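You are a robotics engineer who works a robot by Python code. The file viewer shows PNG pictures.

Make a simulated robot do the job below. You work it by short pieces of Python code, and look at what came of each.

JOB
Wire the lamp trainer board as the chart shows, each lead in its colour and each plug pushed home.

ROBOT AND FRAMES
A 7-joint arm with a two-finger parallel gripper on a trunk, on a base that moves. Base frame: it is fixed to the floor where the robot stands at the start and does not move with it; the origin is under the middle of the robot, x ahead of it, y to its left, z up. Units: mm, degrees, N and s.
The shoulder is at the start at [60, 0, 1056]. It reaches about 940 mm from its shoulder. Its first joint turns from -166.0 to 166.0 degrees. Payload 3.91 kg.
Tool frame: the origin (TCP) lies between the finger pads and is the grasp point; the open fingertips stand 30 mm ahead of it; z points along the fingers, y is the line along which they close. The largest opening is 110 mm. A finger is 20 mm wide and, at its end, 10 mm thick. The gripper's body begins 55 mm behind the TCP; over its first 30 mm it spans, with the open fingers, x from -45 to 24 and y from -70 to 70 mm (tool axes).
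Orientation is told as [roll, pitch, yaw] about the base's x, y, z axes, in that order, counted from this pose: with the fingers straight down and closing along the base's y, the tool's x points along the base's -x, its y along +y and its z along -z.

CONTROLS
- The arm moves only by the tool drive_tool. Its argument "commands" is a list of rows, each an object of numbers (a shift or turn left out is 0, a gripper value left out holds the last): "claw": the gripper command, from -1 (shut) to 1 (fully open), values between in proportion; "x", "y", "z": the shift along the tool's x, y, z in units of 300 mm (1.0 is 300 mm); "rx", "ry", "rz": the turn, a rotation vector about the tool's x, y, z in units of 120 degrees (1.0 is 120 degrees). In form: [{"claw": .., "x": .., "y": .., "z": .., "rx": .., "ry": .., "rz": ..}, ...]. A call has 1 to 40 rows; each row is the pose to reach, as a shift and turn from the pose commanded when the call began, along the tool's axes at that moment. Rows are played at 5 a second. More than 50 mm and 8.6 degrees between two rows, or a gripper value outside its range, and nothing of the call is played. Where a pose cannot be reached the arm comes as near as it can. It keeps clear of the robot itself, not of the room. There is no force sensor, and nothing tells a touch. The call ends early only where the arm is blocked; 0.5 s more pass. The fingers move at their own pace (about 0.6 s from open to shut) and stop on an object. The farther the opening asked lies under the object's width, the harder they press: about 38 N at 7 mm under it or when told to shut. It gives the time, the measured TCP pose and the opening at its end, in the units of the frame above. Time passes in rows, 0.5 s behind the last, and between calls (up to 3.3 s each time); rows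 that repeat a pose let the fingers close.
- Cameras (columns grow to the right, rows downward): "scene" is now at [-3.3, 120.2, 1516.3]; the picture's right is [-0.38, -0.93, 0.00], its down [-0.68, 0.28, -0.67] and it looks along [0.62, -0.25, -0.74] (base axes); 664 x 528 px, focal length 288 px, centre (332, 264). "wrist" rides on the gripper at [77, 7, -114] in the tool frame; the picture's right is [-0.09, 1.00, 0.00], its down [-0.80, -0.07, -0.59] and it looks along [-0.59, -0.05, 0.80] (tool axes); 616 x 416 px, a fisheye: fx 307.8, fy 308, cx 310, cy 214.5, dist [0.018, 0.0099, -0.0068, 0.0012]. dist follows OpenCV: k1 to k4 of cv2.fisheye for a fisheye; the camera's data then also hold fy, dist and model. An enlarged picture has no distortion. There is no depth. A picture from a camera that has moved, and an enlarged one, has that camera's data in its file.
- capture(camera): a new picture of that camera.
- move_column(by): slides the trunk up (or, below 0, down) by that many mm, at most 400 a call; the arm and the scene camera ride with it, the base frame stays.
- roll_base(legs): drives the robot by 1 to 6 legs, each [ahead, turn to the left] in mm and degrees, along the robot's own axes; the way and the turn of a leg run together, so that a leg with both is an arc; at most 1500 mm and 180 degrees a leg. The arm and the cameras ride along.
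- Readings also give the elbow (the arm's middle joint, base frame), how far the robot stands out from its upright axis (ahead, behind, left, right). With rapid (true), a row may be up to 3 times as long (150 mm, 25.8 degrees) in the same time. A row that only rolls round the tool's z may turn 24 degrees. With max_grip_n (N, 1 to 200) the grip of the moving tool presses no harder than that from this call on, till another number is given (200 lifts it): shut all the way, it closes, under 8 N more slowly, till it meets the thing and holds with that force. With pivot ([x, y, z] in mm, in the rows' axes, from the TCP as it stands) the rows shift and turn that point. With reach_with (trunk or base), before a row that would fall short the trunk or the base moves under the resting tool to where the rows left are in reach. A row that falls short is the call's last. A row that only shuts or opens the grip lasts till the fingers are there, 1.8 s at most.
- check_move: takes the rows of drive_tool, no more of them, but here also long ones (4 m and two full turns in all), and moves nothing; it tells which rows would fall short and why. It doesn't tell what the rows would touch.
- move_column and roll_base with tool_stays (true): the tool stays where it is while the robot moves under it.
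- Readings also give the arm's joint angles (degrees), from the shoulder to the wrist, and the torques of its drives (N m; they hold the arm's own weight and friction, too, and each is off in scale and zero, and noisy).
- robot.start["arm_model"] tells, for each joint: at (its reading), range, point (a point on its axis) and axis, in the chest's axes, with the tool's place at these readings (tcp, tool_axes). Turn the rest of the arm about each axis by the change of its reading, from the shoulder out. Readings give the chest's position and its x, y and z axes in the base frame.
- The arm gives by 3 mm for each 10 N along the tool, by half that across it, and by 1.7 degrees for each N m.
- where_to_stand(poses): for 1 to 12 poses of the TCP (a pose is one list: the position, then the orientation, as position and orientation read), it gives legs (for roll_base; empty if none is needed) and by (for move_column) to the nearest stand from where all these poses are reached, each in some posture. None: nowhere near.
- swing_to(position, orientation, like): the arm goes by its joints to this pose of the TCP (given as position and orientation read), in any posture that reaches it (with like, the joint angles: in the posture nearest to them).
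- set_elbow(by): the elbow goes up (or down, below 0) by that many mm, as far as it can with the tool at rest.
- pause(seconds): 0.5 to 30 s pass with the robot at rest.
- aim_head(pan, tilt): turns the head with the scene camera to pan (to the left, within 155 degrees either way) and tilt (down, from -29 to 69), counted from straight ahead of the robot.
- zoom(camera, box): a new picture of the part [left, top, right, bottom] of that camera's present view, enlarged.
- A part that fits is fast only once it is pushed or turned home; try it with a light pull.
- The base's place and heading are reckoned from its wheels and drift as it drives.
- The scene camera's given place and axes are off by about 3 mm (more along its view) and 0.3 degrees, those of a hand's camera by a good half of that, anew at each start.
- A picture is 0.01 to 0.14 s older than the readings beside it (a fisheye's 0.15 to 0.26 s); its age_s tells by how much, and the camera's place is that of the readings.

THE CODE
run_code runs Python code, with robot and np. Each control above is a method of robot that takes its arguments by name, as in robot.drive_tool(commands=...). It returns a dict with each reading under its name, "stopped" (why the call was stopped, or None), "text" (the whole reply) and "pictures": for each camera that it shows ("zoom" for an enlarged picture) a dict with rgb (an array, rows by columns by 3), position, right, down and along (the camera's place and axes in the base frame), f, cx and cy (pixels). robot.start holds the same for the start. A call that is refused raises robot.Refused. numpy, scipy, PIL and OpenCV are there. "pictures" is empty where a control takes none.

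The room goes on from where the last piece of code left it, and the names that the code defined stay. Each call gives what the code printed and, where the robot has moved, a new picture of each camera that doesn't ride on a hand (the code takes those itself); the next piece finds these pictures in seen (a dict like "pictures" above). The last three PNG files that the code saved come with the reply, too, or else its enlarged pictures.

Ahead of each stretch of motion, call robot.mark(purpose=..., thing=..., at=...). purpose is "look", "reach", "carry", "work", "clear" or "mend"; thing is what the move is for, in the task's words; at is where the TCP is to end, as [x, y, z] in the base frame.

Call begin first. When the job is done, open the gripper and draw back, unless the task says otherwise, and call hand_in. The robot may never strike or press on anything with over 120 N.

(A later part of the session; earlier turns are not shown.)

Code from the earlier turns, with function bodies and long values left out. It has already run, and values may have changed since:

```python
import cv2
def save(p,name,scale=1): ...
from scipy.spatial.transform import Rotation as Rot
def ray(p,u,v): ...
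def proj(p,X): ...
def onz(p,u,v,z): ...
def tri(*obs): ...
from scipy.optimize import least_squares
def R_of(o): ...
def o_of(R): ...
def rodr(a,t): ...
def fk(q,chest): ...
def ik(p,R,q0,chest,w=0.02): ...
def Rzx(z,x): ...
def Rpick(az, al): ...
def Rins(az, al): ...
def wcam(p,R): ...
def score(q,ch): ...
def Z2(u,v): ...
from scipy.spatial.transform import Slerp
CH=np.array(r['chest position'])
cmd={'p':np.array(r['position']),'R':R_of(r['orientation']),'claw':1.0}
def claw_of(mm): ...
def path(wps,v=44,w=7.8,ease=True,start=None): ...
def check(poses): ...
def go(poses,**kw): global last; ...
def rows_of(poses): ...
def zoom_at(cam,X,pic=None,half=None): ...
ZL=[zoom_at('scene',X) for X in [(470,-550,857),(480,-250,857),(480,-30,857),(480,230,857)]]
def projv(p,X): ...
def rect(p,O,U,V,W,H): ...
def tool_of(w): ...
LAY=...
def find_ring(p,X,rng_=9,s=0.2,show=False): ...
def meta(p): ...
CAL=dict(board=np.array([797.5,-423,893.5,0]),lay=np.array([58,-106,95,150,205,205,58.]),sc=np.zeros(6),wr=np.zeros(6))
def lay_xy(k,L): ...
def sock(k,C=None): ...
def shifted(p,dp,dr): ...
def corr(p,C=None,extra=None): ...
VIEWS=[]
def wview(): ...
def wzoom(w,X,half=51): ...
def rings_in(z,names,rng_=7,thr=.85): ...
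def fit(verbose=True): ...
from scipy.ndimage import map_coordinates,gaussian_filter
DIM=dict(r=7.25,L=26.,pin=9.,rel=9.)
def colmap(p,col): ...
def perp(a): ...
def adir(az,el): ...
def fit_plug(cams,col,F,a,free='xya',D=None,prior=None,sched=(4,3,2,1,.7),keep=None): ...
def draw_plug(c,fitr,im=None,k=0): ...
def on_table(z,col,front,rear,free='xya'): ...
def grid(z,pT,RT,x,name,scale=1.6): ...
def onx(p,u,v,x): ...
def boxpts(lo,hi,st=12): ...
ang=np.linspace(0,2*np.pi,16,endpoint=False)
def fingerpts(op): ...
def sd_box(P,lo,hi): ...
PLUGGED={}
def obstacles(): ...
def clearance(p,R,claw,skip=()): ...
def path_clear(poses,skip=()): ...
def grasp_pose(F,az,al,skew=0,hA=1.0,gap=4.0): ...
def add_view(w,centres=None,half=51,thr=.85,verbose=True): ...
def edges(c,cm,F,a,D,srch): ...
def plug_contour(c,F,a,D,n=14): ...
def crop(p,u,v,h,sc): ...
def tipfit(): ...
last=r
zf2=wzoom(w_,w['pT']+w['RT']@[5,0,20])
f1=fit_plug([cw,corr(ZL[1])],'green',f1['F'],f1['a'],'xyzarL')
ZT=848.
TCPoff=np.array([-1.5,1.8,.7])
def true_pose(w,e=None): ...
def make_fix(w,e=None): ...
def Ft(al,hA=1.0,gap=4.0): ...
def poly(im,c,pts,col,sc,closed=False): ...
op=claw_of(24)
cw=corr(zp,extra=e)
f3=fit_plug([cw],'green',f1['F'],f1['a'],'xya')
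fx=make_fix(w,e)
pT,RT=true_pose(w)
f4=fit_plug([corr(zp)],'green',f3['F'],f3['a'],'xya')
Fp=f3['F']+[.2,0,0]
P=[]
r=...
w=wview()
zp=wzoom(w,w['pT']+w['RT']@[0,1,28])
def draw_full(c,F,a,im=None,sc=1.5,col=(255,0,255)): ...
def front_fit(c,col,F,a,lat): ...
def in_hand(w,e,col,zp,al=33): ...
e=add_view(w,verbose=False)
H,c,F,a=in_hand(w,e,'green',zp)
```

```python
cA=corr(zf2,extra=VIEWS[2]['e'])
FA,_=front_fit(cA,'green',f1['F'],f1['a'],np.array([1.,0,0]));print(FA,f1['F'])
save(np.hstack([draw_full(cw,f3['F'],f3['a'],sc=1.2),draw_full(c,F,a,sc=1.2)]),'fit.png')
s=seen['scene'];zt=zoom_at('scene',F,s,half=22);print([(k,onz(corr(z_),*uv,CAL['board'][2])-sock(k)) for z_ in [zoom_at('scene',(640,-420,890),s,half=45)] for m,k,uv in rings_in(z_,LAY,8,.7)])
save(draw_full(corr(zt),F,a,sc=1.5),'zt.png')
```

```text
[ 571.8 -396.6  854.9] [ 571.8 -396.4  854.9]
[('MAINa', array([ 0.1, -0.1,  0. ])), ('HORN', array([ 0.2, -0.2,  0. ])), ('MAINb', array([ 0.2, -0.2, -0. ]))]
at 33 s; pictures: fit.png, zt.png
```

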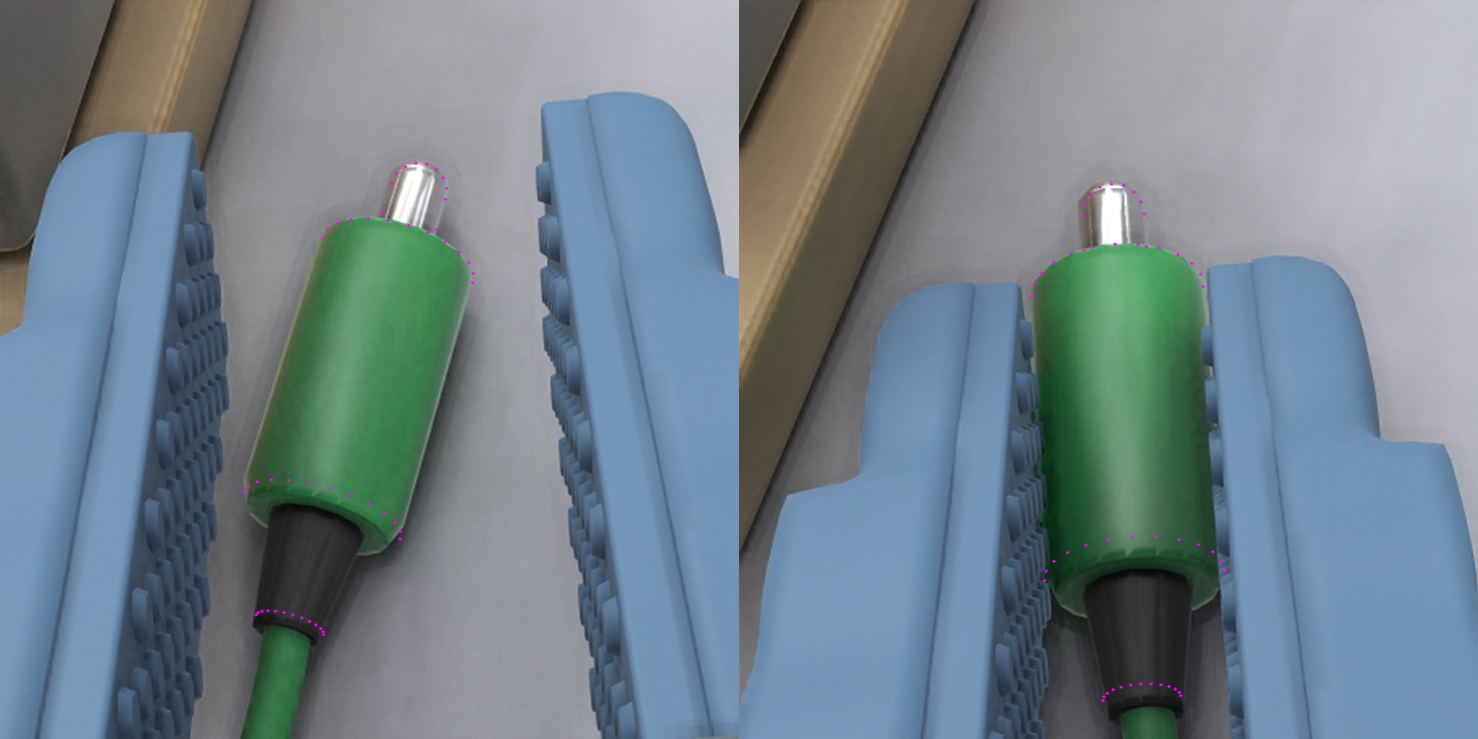

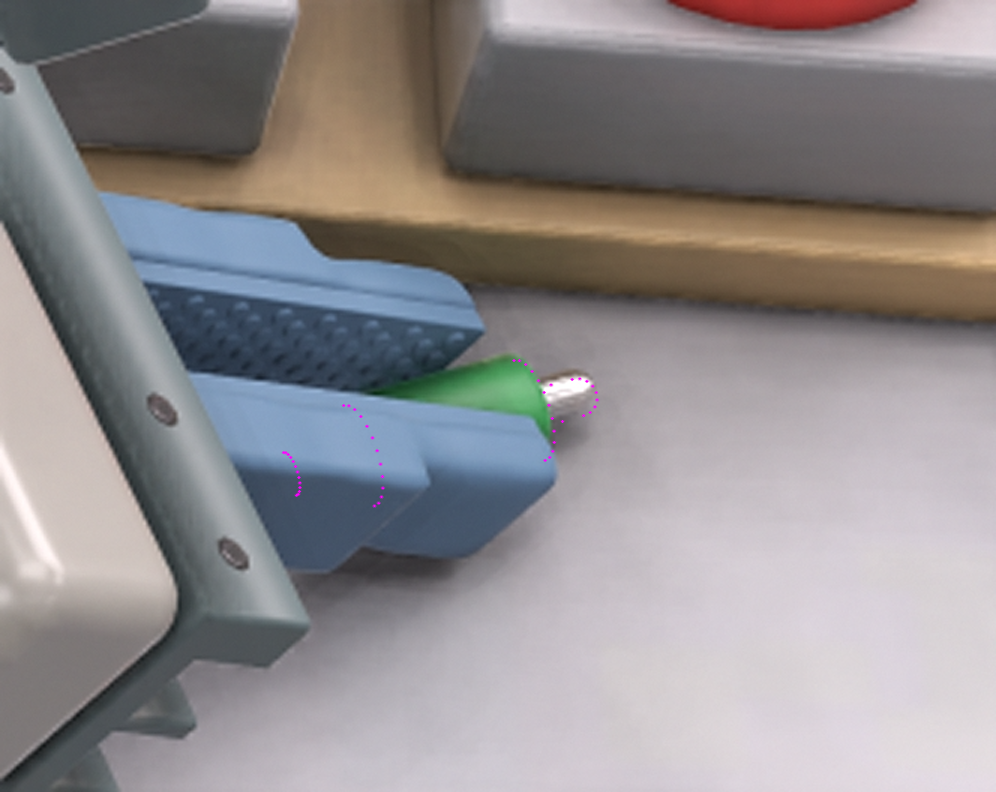

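```python
def ins_pose(H,k,az,h):
    """true TCP pose that holds the plug upright with its front face h above socket k"""
    al=np.degrees(np.arctan2(H['a'][0],H['a'][2]));R=Rins(az,al)
    v=R@H['a'];ax=np.cross(v,[0,0,-1.]);R=Rot.from_rotvec(ax).as_matrix()@R
    return sock(k)+[0,0,h]-R@H['F'],R
def mixR(Ra,Rb,t): return Slerp([0,1],Rot.from_matrix([Ra,Rb]))(t).as_matrix()
def mark(purpose,thing,p): robot.mark(purpose=purpose,thing=thing,at=[round(float(x),1) for x in p])
ph,Rh=ins_pose(H,'5',45,20)
p0=cmd['p'];R0_=cmd['R']
P=path([(p0+[-2,0,30],R0_),(p0+[20,0,85],mixR(R0_,Rh,.15)),((700,-355,1000),mixR(R0_,Rh,.62)),(ph+[-8,-2,30],mixR(R0_,Rh,.95)),(ph,Rh)],v=36)
P.append(P[-1])
print(len(P),path_clear(P[1:]),check(P))
mark('carry','green lead, plug for fuse 5',ph)
r=go(P)
w=wview();zp=wzoom(w,w['pT']+w['RT']@[8,1,40]);save(zp,'zp.png',1.5);save(w,'w.png',2)
s=robot.capture(camera='scene')['pictures']['scene'];save(robot.zoom(camera='scene',box=[230,190,480,340])['pictures']['zoom'],'zs.png',1.8)
```

```text
17 {'fing': (25.5, 'fuse', 14), 'body': (41.5, 'lensR', 0), 'cam': (77.6, 'hornc', 14)} every row is in reach
t 37.0 n 17 pos [ 780.8 -336.6  956.7] err [-0.4  1.6  2.1] [0.2 0.2 0.3] open 12.1 q [16.9, 49.0, 17.3, 93.9, 37.8, 21.8, -86.2]
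at 37 s; pictures: scene, zp.png, w.png, zs.png
```

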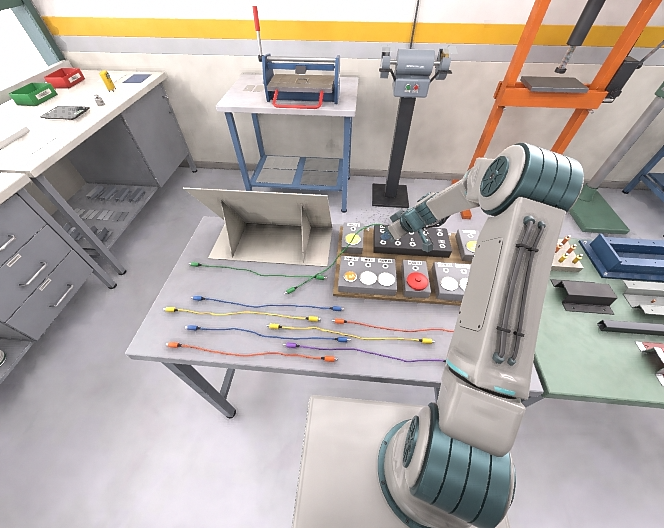

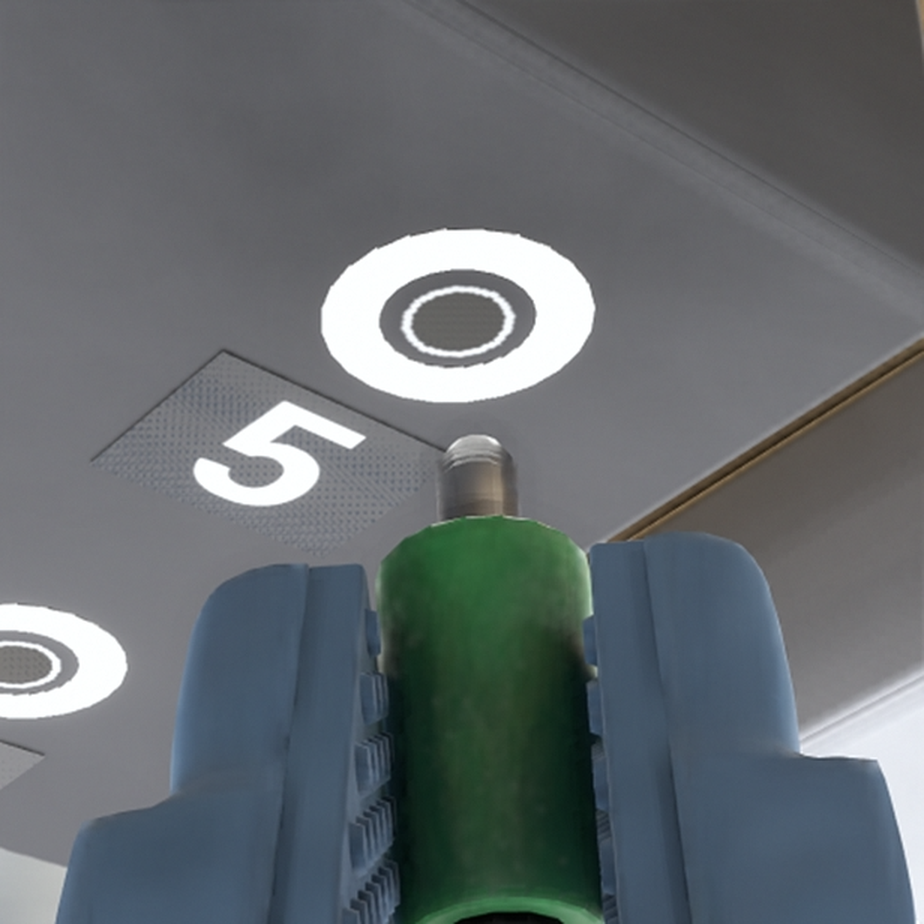

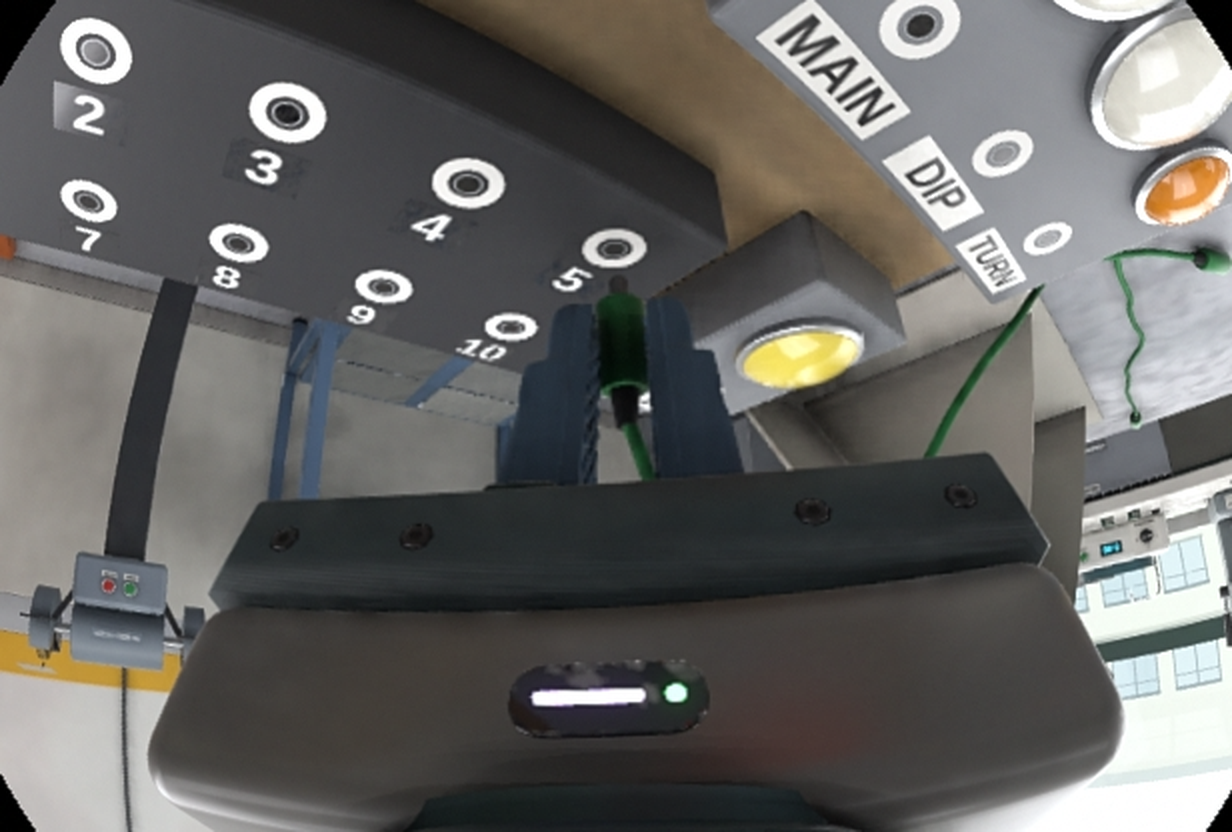

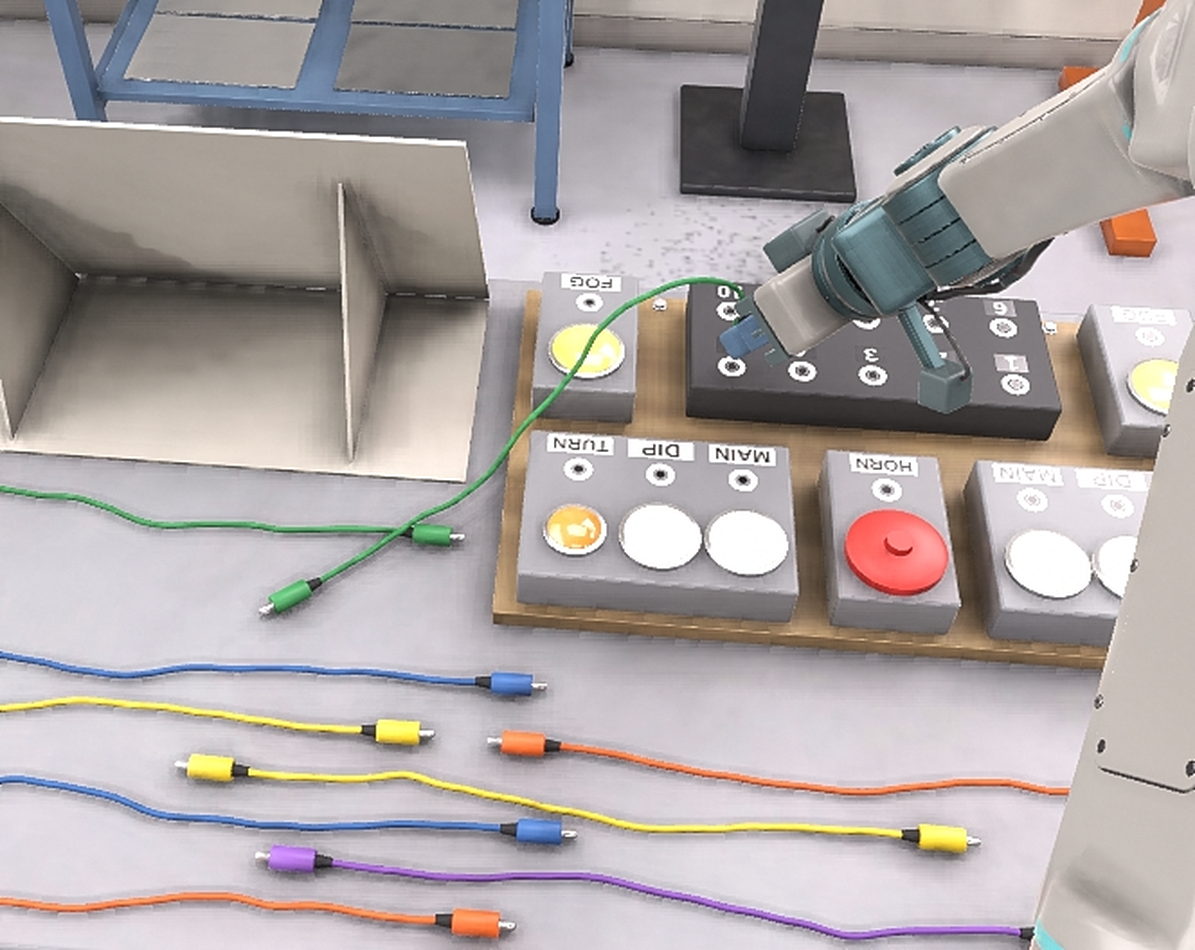

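```python
e=add_view(w)
def held(w,e,H,zp):
    pT,RT=true_pose(w,e);c=corr(zp,extra=e);F=pT+RT@H['F'];a=RT@H['a']
    F2,med=front_fit(c,H['col'],F,a,RT[:,1])
    with np.printoptions(precision=2): print('slip along, sideways',(F2-F)@a,(F2-F)@RT[:,1],'med',med,'axis',a)
    return c,F2,a
with np.printoptions(precision=2): print(tipfit())
c,F,a=held(w,e,H,zp);print('F - socket',F-sock('5'),'tip',F+a*DIM['pin']-sock('5'))
def scene_zoom(X,half=55):
    s=robot.capture(camera='scene')['pictures']['scene'];zr=zoom_at('scene',(770,-330,898),s,half=55)
    d=[onz(corr(zr),*uv,CAL['board'][2])-sock(k) for m,k,uv in rings_in(zr,[k for k in LAY if k not in PLUGGED],5,.75)]
    d=np.median(d,axis=0) if d else np.zeros(3)
    return shifted(corr(zoom_at('scene',X,s,half=half)),-d,np.zeros(3))
cs=scene_zoom(F,20)
save(np.hstack([draw_full(c,F,a,sc=1.2)[:634],draw_full(cs,F,a,sc=1.2)[:634]]),'fit.png')
```

```text
rings ['TURNa', 'DIPa', '2', '7', '3', '8', '4', '9', '5', '10']
board [ 797.21 -422.09  900.32    0.03]
lay [  58.   -106.     95.03  150.04  205.04  205.07   58.11]
sc [-1.35  0.07  3.42  0.18 -0.09  0.25]
wr [-0.29 -1.14 -2.65 -0.19 -0.11 -0.07]
sd board [0.49 0.36 0.53 0.06] sd wr [0.37 0.42 0.55 0.05 0.04 0.06]
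rms [0.35 0.1  0.21 0.72 0.55 0.26]
[[ 0.19 -0.15  0.69 -0.02 -0.06 -0.01]
 [ 0.04  0.12 -2.67 -0.01 -0.01 -0.02]
 [-0.07  0.06  0.21  0.05  0.05  0.01]
 [-0.36 -0.15  0.19 -0.05 -0.01  0.  ]]
(array([ 8.77,  0.54, 29.28,  0.77]), array([ 0.07, -0.09,  0.09,  0.17, -0.08, -0.09, -0.08,  0.  ]))
slip along, sideways 0.6571738355711112 -1.4783687755152832 med 0.5486460546420306 axis [-0.  0. -1.]
F - socket [-0.2  0.7 20.1] tip [-0.2  0.8 10.5]
at 37 s; pictures: fit.png
```

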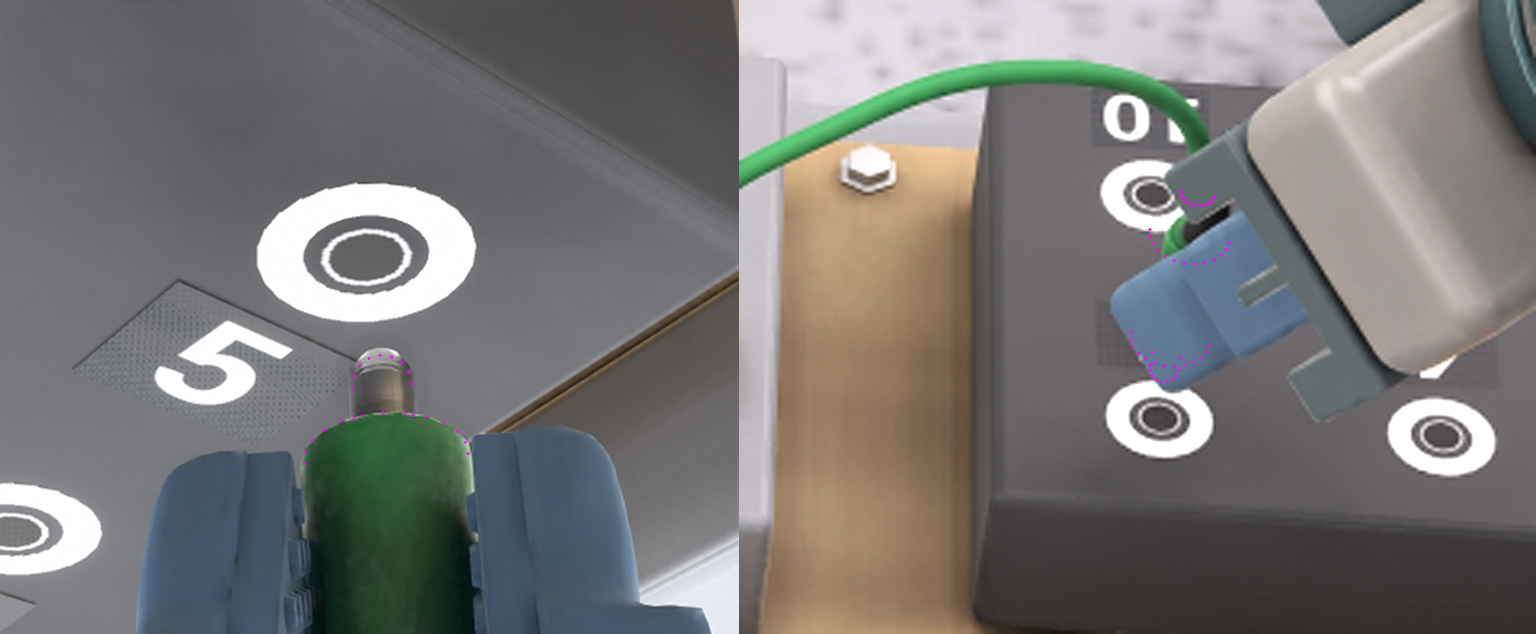

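```python
Vgrasp=VIEWS[4];VIEWS.pop(3)
def refit(verbose=False):
    global ZT,TCPoff
    fit(verbose);ZT=CAL['board'][2]-50;TCPoff=tipfit()[0][:3]-[9.5,0,30]
    if verbose: print('TCPoff',np.round(TCPoff,2).tolist())
refit(True)
# table height again, from plugs seen by both cameras
ff=fit_plug([corr(zf2,extra=VIEWS[2]['e']),corr(ZL[1])],'green',f1['F']+[1,1,2],f1['a'],'xyzarL');print(ff['F'],ff['D'],CAL['board'][2]-ff['F'][2])
H,c0,F0,a0=in_hand(Vgrasp['w'],Vgrasp['e'],'green',H['ref'])
e=VIEWS[-1]['e']
c,F,a=held(w,e,H,zp);print('F - socket',F-sock('5'),'tip',F+a*DIM['pin']-sock('5'))
cs=scene_zoom(F,20)
save(np.hstack([draw_full(c,F,a,sc=1.2)[:634],draw_full(cs,F,a,sc=1.2)[:634]]),'fit.png')
```

```text
board [ 797.3  -422.19  899.88    0.02]
lay [  58.01 -106.02   95.02  150.03  205.03  205.08   58.12]
sc [-1.38 -0.06  2.89  0.18 -0.1   0.25]
wr [-0.01 -1.11 -2.51 -0.18 -0.12 -0.07]
sd board [0.51 0.37 0.55 0.06] sd wr [0.37 0.43 0.59 0.05 0.04 0.06]
rms [0.35 0.1  0.21 0.54 0.26]
[[ 0.11 -0.04  0.16 -0.08  0.01  0.01]
 [ 0.19 -0.01  0.1  -0.02 -0.06 -0.02]
 [-0.09  0.21 -0.37  0.05  0.05  0.  ]
 [-0.16 -0.16  0.01 -0.04 -0.01  0.  ]]
TCPoff [-0.46, 0.56, -0.58]
[ 572.9 -395.4  856.9] {'r': np.float64(6.798157518034645), 'L': np.float64(25.85208712684313), 'pin': 9.6, 'rel': 9.0} 43.02583284696982
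in hand [ 2.98 -0.15 40.88] al 33.3 gap 5.24 axis over A 4.88 med 0.31
slip along, sideways 0.04037963833005753 -0.015132971270635471 med 0.4082752074105264 axis [-0.  0. -1.]
F - socket [-1.9 -0.9 21.7] tip [-1.9 -0.9 12.1]
at 37 s; pictures: fit.png
```

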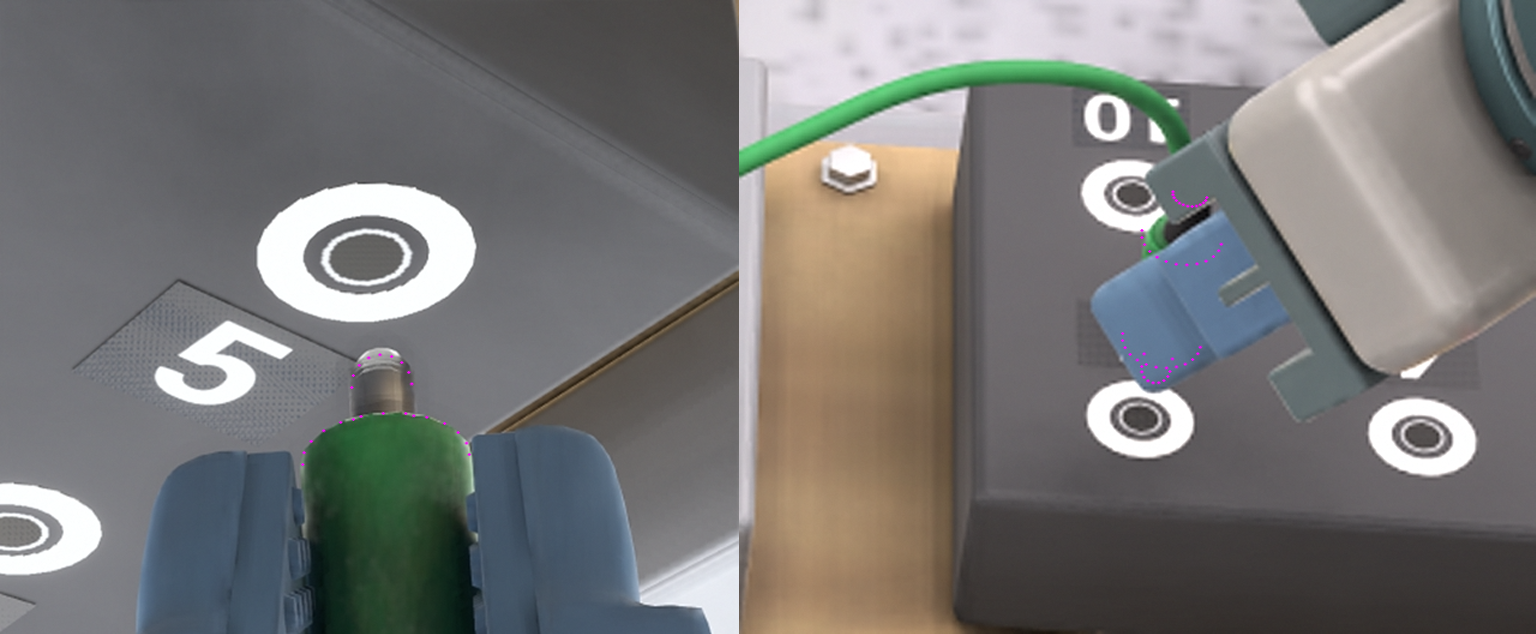

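```python
DIM['pin']=10.0
def add_view(w,half=51,thr=.85,verbose=False,keep=True):
    c=corr(w);obs=[];done=set()
    for k in LAY:
        if k in done or k in PLUGGED: continue
        X=sock(k)
        if (X-c['position'])@c['along']<20: continue
        u,v=proj(c,X)
        if not(15<u<600 and 15<v<235): continue
        z=wzoom(w,X,half);o=[x for x in rings_in(z,[n for n in LAY if n not in PLUGGED and n not in done],6,thr)];obs+=o;done|={x[1] for x in o}
    e=pose_from(obs);print('rings',[o[1] for o in obs],'e',np.round(e,2).tolist())
    if obs and keep: VIEWS.append(dict(kind='w',obs=obs,w=meta(w),e=e))
    return e
def pose_from(obs):
    if not obs: return np.zeros(6)
    def f(e):
        rr=[]
        for m,k,uv in obs:
            c=corr(m,extra=e);X=sock(k);rr.append((proj(c,X)-uv)/c['f']*np.linalg.norm(X-c['position'])/.08)
        return np.concatenate(rr+[e/[.7,.7,.7,.08,.08,.08]])
    return least_squares(f,np.zeros(6),loss='soft_l1',f_scale=2).x
def torques(): return np.array(last['joint torques'])
fx=make_fix(w,e);t0=torques()
P=[(*fx(*ins_pose(H,'5',45,h)),-1.0) for h in (16,12,9,6,3,0,-2)]
mark('work','green lead, plug into fuse 5',P[-1][0])
r=go(P);print('torque change',torques()-t0)
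w=wview();e=add_view(w,keep=False);zp=wzoom(w,w['pT']+w['RT']@[8,1,36])
c,F,a=held(w,e,H,zp);print('F - socket',F-sock('5'))
save(draw_full(c,F,a),'fit.png')
```

```text
cmd-true [-0.01 -0.97 -2.74] [-0.22 -0.12 -0.08]
t 38.8 n 7 pos [ 782.1 -336.7  936.9] err [-0.9  0.5  6. ] [ 0.3 -0.7 -0. ] open 12.2 q [18.3, 51.8, 19.5, 93.8, 38.2, 18.5, -88.5]
torque change [ 0.2  6.1 -1.7  3.5 -0.5  0.5  0. ]
rings ['TURNa', 'DIPa', 'MAINa', '2', '7', '3', '8', '4', '9'] e [-0.31, -0.53, 1.26, -0.09, -0.19, 0.02]
slip along, sideways -0.06022935982660344 0.09905768692885585 med 0.7918087363157273 axis [ 0.02  0.   -1.  ]
F - socket [0.4 0.5 3.5]
at 39 s; pictures: scene, fit.png
```

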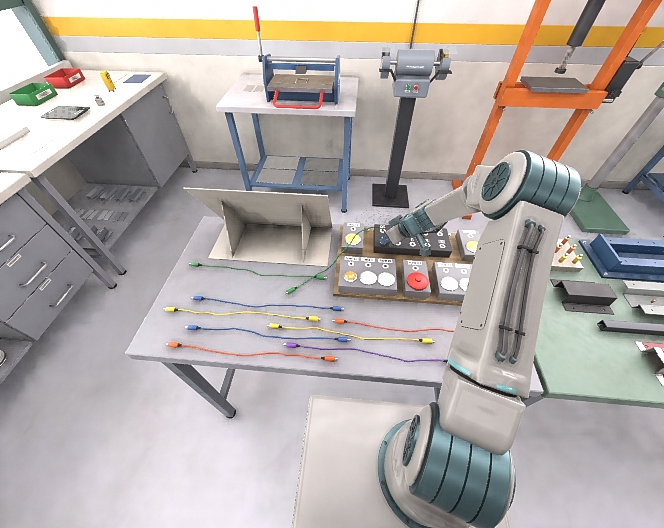

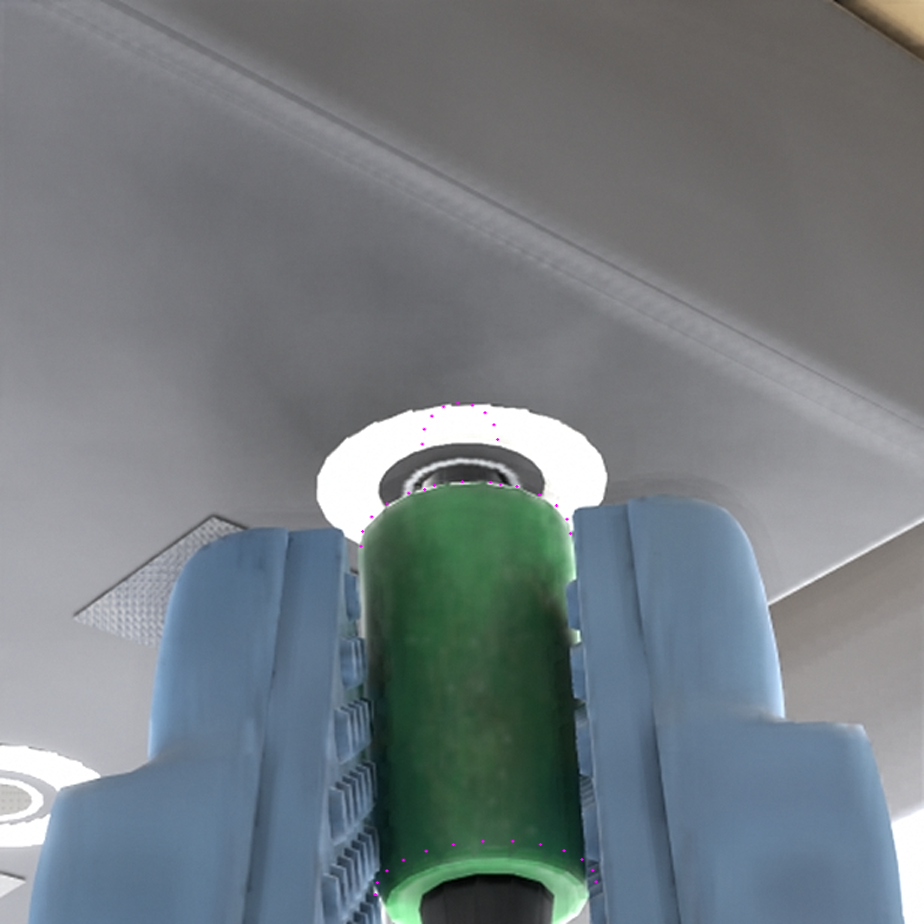

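```python
P=[(*fx(*ins_pose(H,'5',45,h)),-1.0) for h in (-5,-8,-8)]
r=go(P);print('torque change',torques()-t0)
w=wview();e=add_view(w,keep=False);zp=wzoom(w,w['pT']+w['RT']@[8,1,36])
c,F,a=held(w,e,H,zp);print('F - socket',F-sock('5'))
save(draw_full(c,F,a),'fit.png')
```

```text
t 39.4 n 3 pos [ 783.1 -336.   935.1] err [ 0.1  1.2 10.2] [ 0.3 -0.9  0. ] open 12.2 q [18.6, 52.3, 20.0, 93.6, 38.1, 18.1, -89.0]
torque change [ 1.4 10.  -3.   6.3 -0.7  0.4 -0.1]
rings ['TURNa', 'DIPa', 'MAINa', '2', '7', '3', '8', '4', '9'] e [0.41, 0.66, -0.18, -0.08, 0.17, -0.13]
slip along, sideways -0.20799188400500399 0.13289553447631744 med 0.19658415899008766 axis [ 0.02  0.   -1.  ]
F - socket [ 0.5  0.6 -0.3]
at 39 s; pictures: scene, fit.png
```

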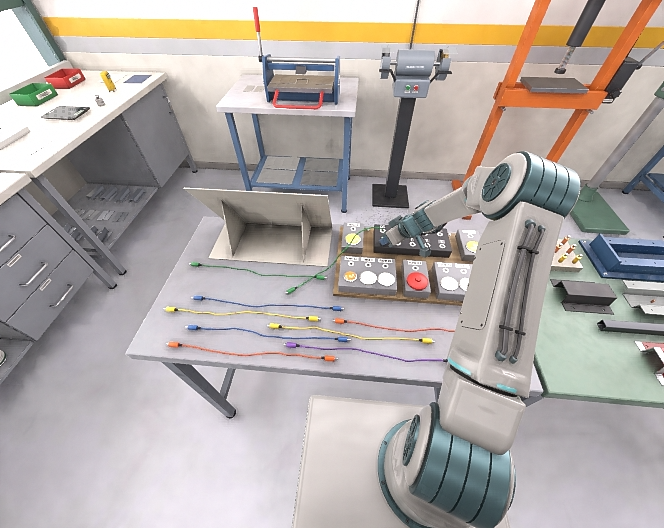

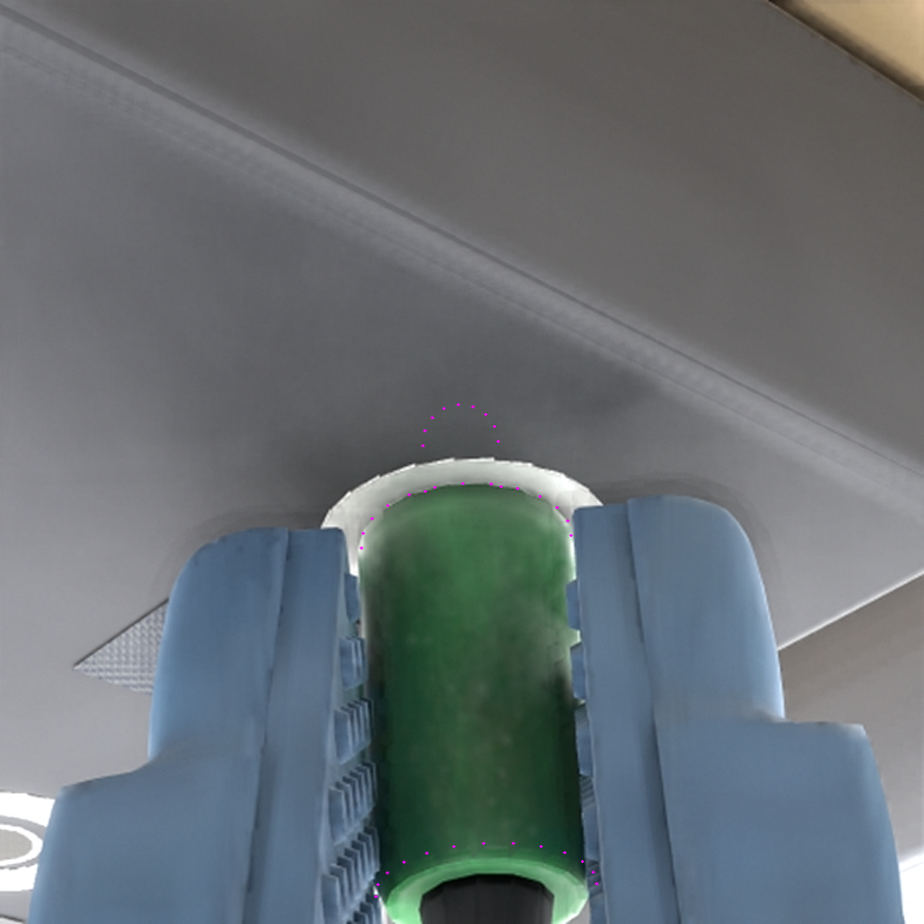

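```python
P=[(*fx(*ins_pose(H,'5',45,h)),-1.0) for h in (-2,3,3.5)]
r=go(P);print('torque change',torques()-t0)
w=wview();e=add_view(w,keep=False);zp=wzoom(w,w['pT']+w['RT']@[8,1,36])
c,F,a=held(w,e,H,zp);print('F - socket',F-sock('5'))
save(draw_full(c,F,a),'fit.png')
s=robot.capture(camera='scene')['pictures']['scene'];zs=zoom_at('scene',(640,-100,860),s);save(zs,'zs.png',1.5)
```

```text
t 40.3 n 3 pos [ 784.3 -334.5  934.8] err [ 1.3  2.7 -1.6] [-0.   0.1  0.2] open 12.2 q [16.6, 51.5, 17.3, 93.4, 39.6, 19.8, -88.9]
torque change [ 1.4 -2.9 -0.1 -0.8 -0.   0.3  0. ]
rings ['TURNa', 'DIPa', 'MAINa', '2', '7', '3', '8', '4', '9'] e [-0.04, 0.49, -1.47, -0.02, -0.11, -0.12]
slip along, sideways -0.19709905390761964 0.11472412403876812 med 0.2282556640220676 axis [ 0. -0. -1.]
F - socket [ 0.5  0.6 -0.4]
at 40 s; pictures: scene, fit.png, zs.png
```

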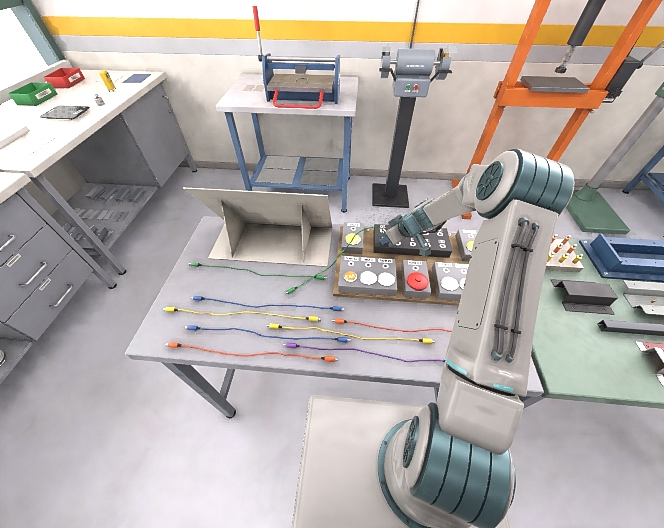

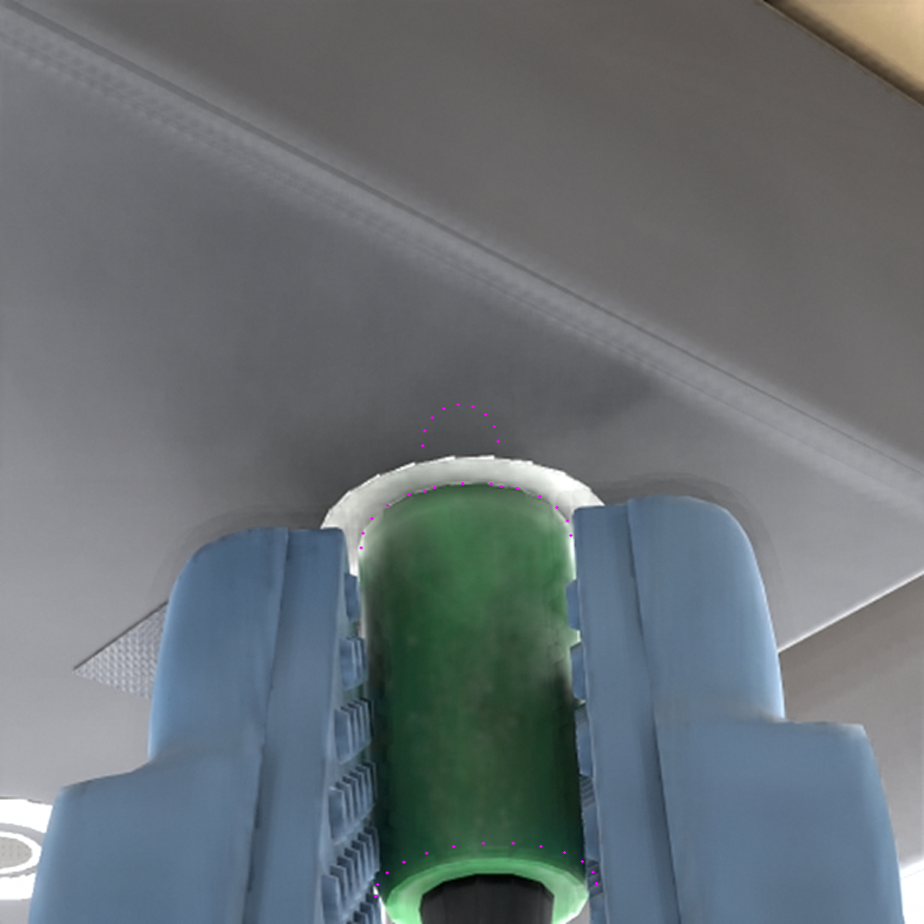

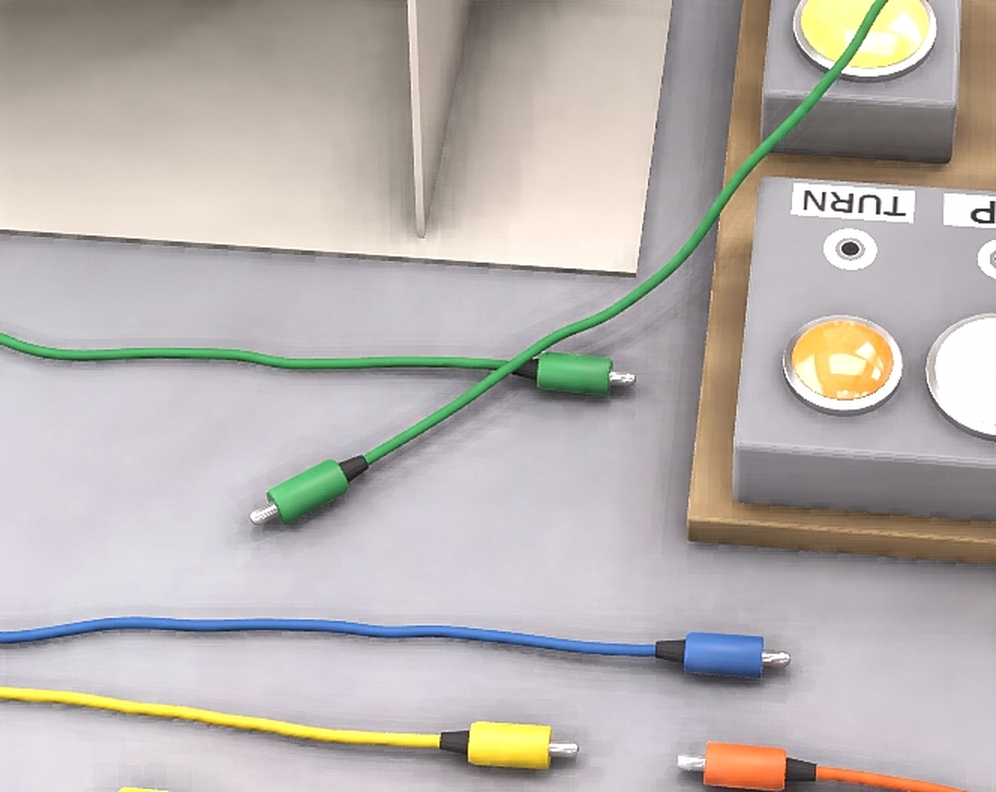

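```python
PLUGGED['5']='green'
def scene_off():
    s=robot.capture(camera='scene')['pictures']['scene'];d=[]
    for X in ((770,-300,900),(770,-540,900)):
        zr=zoom_at('scene',X,s,half=55)
        d+=[onz(corr(zr),*uv,CAL['board'][2])-sock(k) for m,k,uv in rings_in(zr,[k for k in LAY if k not in PLUGGED],4,.8)]
    return s,(np.median(d,axis=0) if d else np.zeros(3))
def szoom(s,d,X,half=55): return shifted(corr(zoom_at('scene',X,s,half=half)),-d,np.zeros(3))
def find_plug(c,col,near,z=None,R=70):
    z=ZT+7 if z is None else z;sres=.5;n=int(R/sres);O=np.array([near[0]+R,near[1]+R,z])
    im=rect(c,O,np.array([0,-sres,0]),np.array([-sres,0,0]),2*n,2*n);cm=colmap({'rgb':im},col)
    m=(cm>.16).astype('u1');m=cv2.morphologyEx(m,cv2.MORPH_CLOSE,np.ones((3,3),'u1'))
    m=cv2.morphologyEx(m,cv2.MORPH_OPEN,cv2.getStructuringElement(cv2.MORPH_ELLIPSE,(19,19)))
    k,lab,st,cen=cv2.connectedComponentsWithStats(m);best=None
    for i in range(1,k):
        if st[i,4]*sres**2<180: continue
        dd=np.hypot(*(cen[i]-n))
        if best is None or dd<best[0]: best=(dd,i)
    if best is None: return None
    ii,jj=np.nonzero(lab==best[1]);X=np.c_[O[0]-ii*sres,O[1]-jj*sres];mid=X.mean(0);ev,V=np.linalg.eigh(np.cov(X.T));a=V[:,1]
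    g=im.astype('f4').max(2)
    def dark(s_): 
        p_=mid+np.outer(np.linspace(16,20,5),a*s_);return map_coordinates(g,[(O[0]-p_[:,0])/sres,(O[1]-p_[:,1])/sres],order=1).mean()
    if dark(1)<dark(-1): a=-a
    a=np.r_[a,0];f_=fit_plug([c],col,np.r_[mid,z]+a*13,a,'xya',sched=(3,2,1,.7))
    print(col,'plug',f_['F'],'az',round(f_['az'],1),'med',round(f_['med'],2),'n',f_['n']);return f_
s,d=scene_off();print(d)
cs=szoom(s,d,(610,-20,857));nx=find_plug(cs,'green',(605,-10))
for sk in (0,-10,-15,-20):
    pg,Rg=grasp_pose(nx['F'],nx['az'],33,sk);print(sk,clearance(pg,Rg,claw_of(26),('table',)))
def sim_joints(poses,q=None):
    q=np.array(last['joint angles']) if q is None else q;Q=[]
    for p,R,c_ in poses: q,er=ik(p,R,q,CH,w=.05);Q.append(np.r_[q,er])
    return np.array(Q)
def release_rows(op=26,lift=45):
    p0,R0_=cmd['p'].copy(),cmd['R'].copy();c_=claw_of(op)
    return p0,R0_,c_
pg,Rg=grasp_pose(nx['F'],nx['az'],33,-10);op=claw_of(26)
p0,R0_=cmd['p'].copy()-[0,0,1.5],cmd['R'].copy()
st=dict(p=p0,R=R0_,claw=op)
P=[(p0,R0_,op)]+path([(p0-R0_[:,2]*45,R0_),(p0-R0_[:,2]*110+[-20,0,15],mixR(R0_,Rg,.12)),((630,-230,1040),mixR(R0_,Rg,.62)),(pg+[-8,-15,85],mixR(R0_,Rg,.95)),(pg+[0,0,28],Rg)],start=st)
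print(len(P),path_clear(P[2:]),check(P));print(sim_joints(P)[::3])
```

```text
[0.3 0.1 0. ]
green plug [590.9 -22.8 856.9] az 128.8 med 0.24 n 44
0 {'fing': (59.7, 'chart'), 'body': (16.3, 'hlR'), 'cam': (90.4, 'chart')}
-10 {'fing': (67.0, 'board'), 'body': (14.0, 'hlR'), 'cam': (103.8, 'chart')}
-15 {'fing': (66.6, 'board'), 'body': (11.1, 'lensR'), 'cam': (110.9, 'chart')}
-20 {'fing': (66.7, 'board'), 'body': (8.7, 'lensR'), 'cam': (115.5, 'hlR')}
21 {'fing': (29.0, 'table', 18), 'body': (35.3, 'hlR', 18), 'cam': (98.7, 'chart', 17)} every row is in reach
[[ 16.8  51.5  17.3  93.4  39.7  19.7 -89.    0. ]
 [ 15.1  36.8   8.8  99.7  36.   33.1 -74.4   0. ]
 [  6.8  33.1  -0.6 100.9  30.9  45.5 -48.4   0. ]
 [ -1.5  33.8  -4.3 100.2  30.5  55.6 -23.7   0. ]
 [ -7.6  36.6  -4.7  98.   35.1  64.5  -1.4   0. ]
 [-12.7  42.4  -2.4  95.8  44.6  68.   18.2   0. ]
 [-15.6  53.4   1.7  91.8  56.9  67.   32.6   0. ]]
at 40 s; pictures: scene, 180_zoom.png, 181_zoom.png, 182_zoom.png
```

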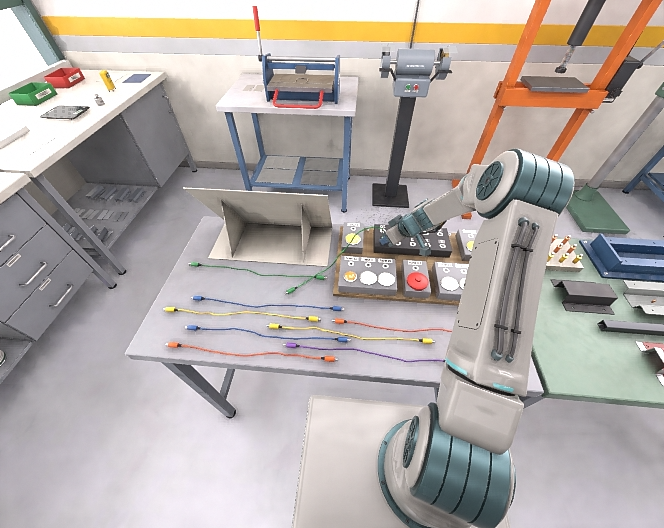

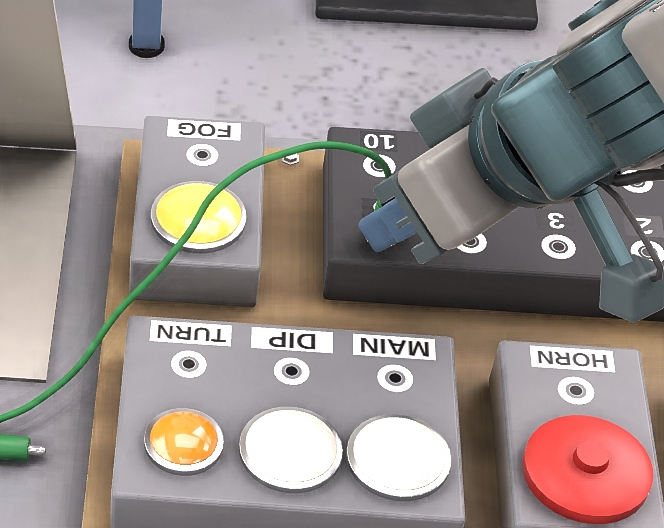

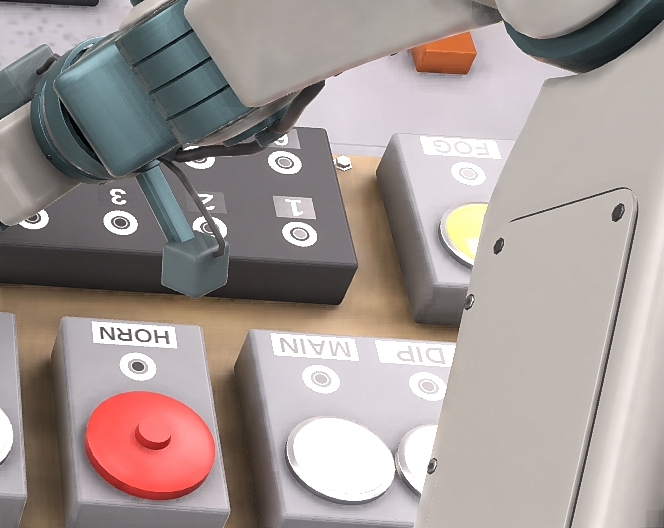

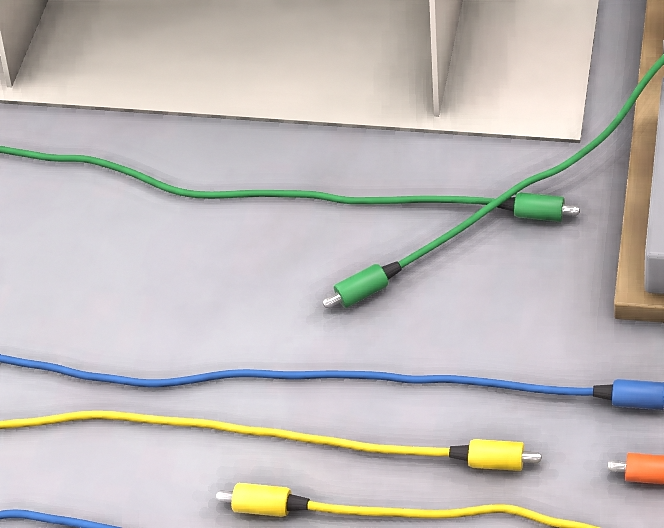

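```python
def release(thing,dz=-1.5,op=26,back=55):
    p0,R0_=cmd['p'].copy()+[0,0,dz],cmd['R'].copy();c_=claw_of(op)
    P=[(p0,R0_,-1.0)] if abs(dz)>2 else []
    p1=cmd['p'].copy() if not P else p0
    P+=[(p1,R0_,c_),(p0-R0_[:,2]*15,R0_,c_),(p0-R0_[:,2]*back,R0_,c_)]
    mark('clear',thing,P[-1][0]);return go(P)
def seated(k,col,w=None,name='seat.png'):
    w=w or wview();e=add_view(w,keep=False);z=wzoom(w,sock(k)+[0,0,12]);c=corr(z,extra=e)
    f_=fit_plug([c],col,sock(k),np.array([0,0,-1.]),'zae',sched=(2,1,.7))
    print('seat',k,'height',round(f_['F'][2]-sock(k)[2],2),'tilt',round(90+f_['el'],1),'med',round(f_['med'],2),f_['n'])
    save(draw_full(c,sock(k),np.array([0,0,-1.]),sc=1.2),name)
release('green lead, plug in fuse 5')
seated('5','green')
s,d=scene_off();cs=szoom(s,d,(610,-20,857));nx=find_plug(cs,'green',(605,-10))
AL=36;pg,Rg=grasp_pose(nx['F'],nx['az'],AL,-5);print(clearance(pg,Rg,op,('table',)))
p0,R0_=cmd['p'].copy(),cmd['R'].copy()
P=path([(p0-R0_[:,2]*50+[-20,0,15],mixR(R0_,Rg,.14)),((630,-230,1040),mixR(R0_,Rg,.62)),(pg+[-8,-15,85],mixR(R0_,Rg,.95)),(pg+[0,0,26],Rg)]);P.append(P[-1])
print(len(P),path_clear(P))
mark('reach','green lead, second plug',pg);r=go(P)
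w=wview();e=add_view(w);zp=wzoom(w,nx['F']-nx['a']*10);cw=corr(zp,extra=e)
f3=fit_plug([cw],'green',nx['F'],nx['a'],'xya');print(f3['F'],f3['az'],f3['med'],f3['n'])
save(draw_full(cw,f3['F'],f3['a'],sc=1.2),'fit.png')
```

```text
t 41.8 n 3 pos [ 760.4 -356.7  983.6] err [-1.2  1.6  2.7] [0.1 0.3 0.2] open 26.5 q [19.4, 44.0, 17.3, 98.5, 38.8, 23.1, -88.0]
rings ['TURNa', 'DIPa', 'MAINa', '1', '6', '2', '7', '3', '8', '4', '9', '10'] e [-0.91, -0.5, 1.5, 0.02, -0.16, -0.09]
seat 5 height -0.46 tilt 2.4 med 0.7 32
green plug [590.7 -22.7 856.9] az 129.1 med 0.18 n 44
{'fing': (65.6, 'chart'), 'body': (21.5, 'hlR'), 'cam': (99.5, 'chart')}
19 {'fing': (27.0, 'table', 17), 'body': (35.2, 'chart', 15), 'cam': (96.0, 'chart', 16)}
t 45.7 n 19 pos [610.7 -50.4 904.2] err [-0.3 -0.3  1.6] [0.  0.1 0.3] open 26.5 q [-18.5, 62.7, -0.3, 83.0, 56.6, 69.2, 35.4]
rings [] e [0.0, 0.0, 0.0, 0.0, 0.0, 0.0]
[592.1 -23.6 856.9] 128.86446005459766 0.5118310350861837 34
at 46 s; pictures: scene, seat.png, fit.png
```

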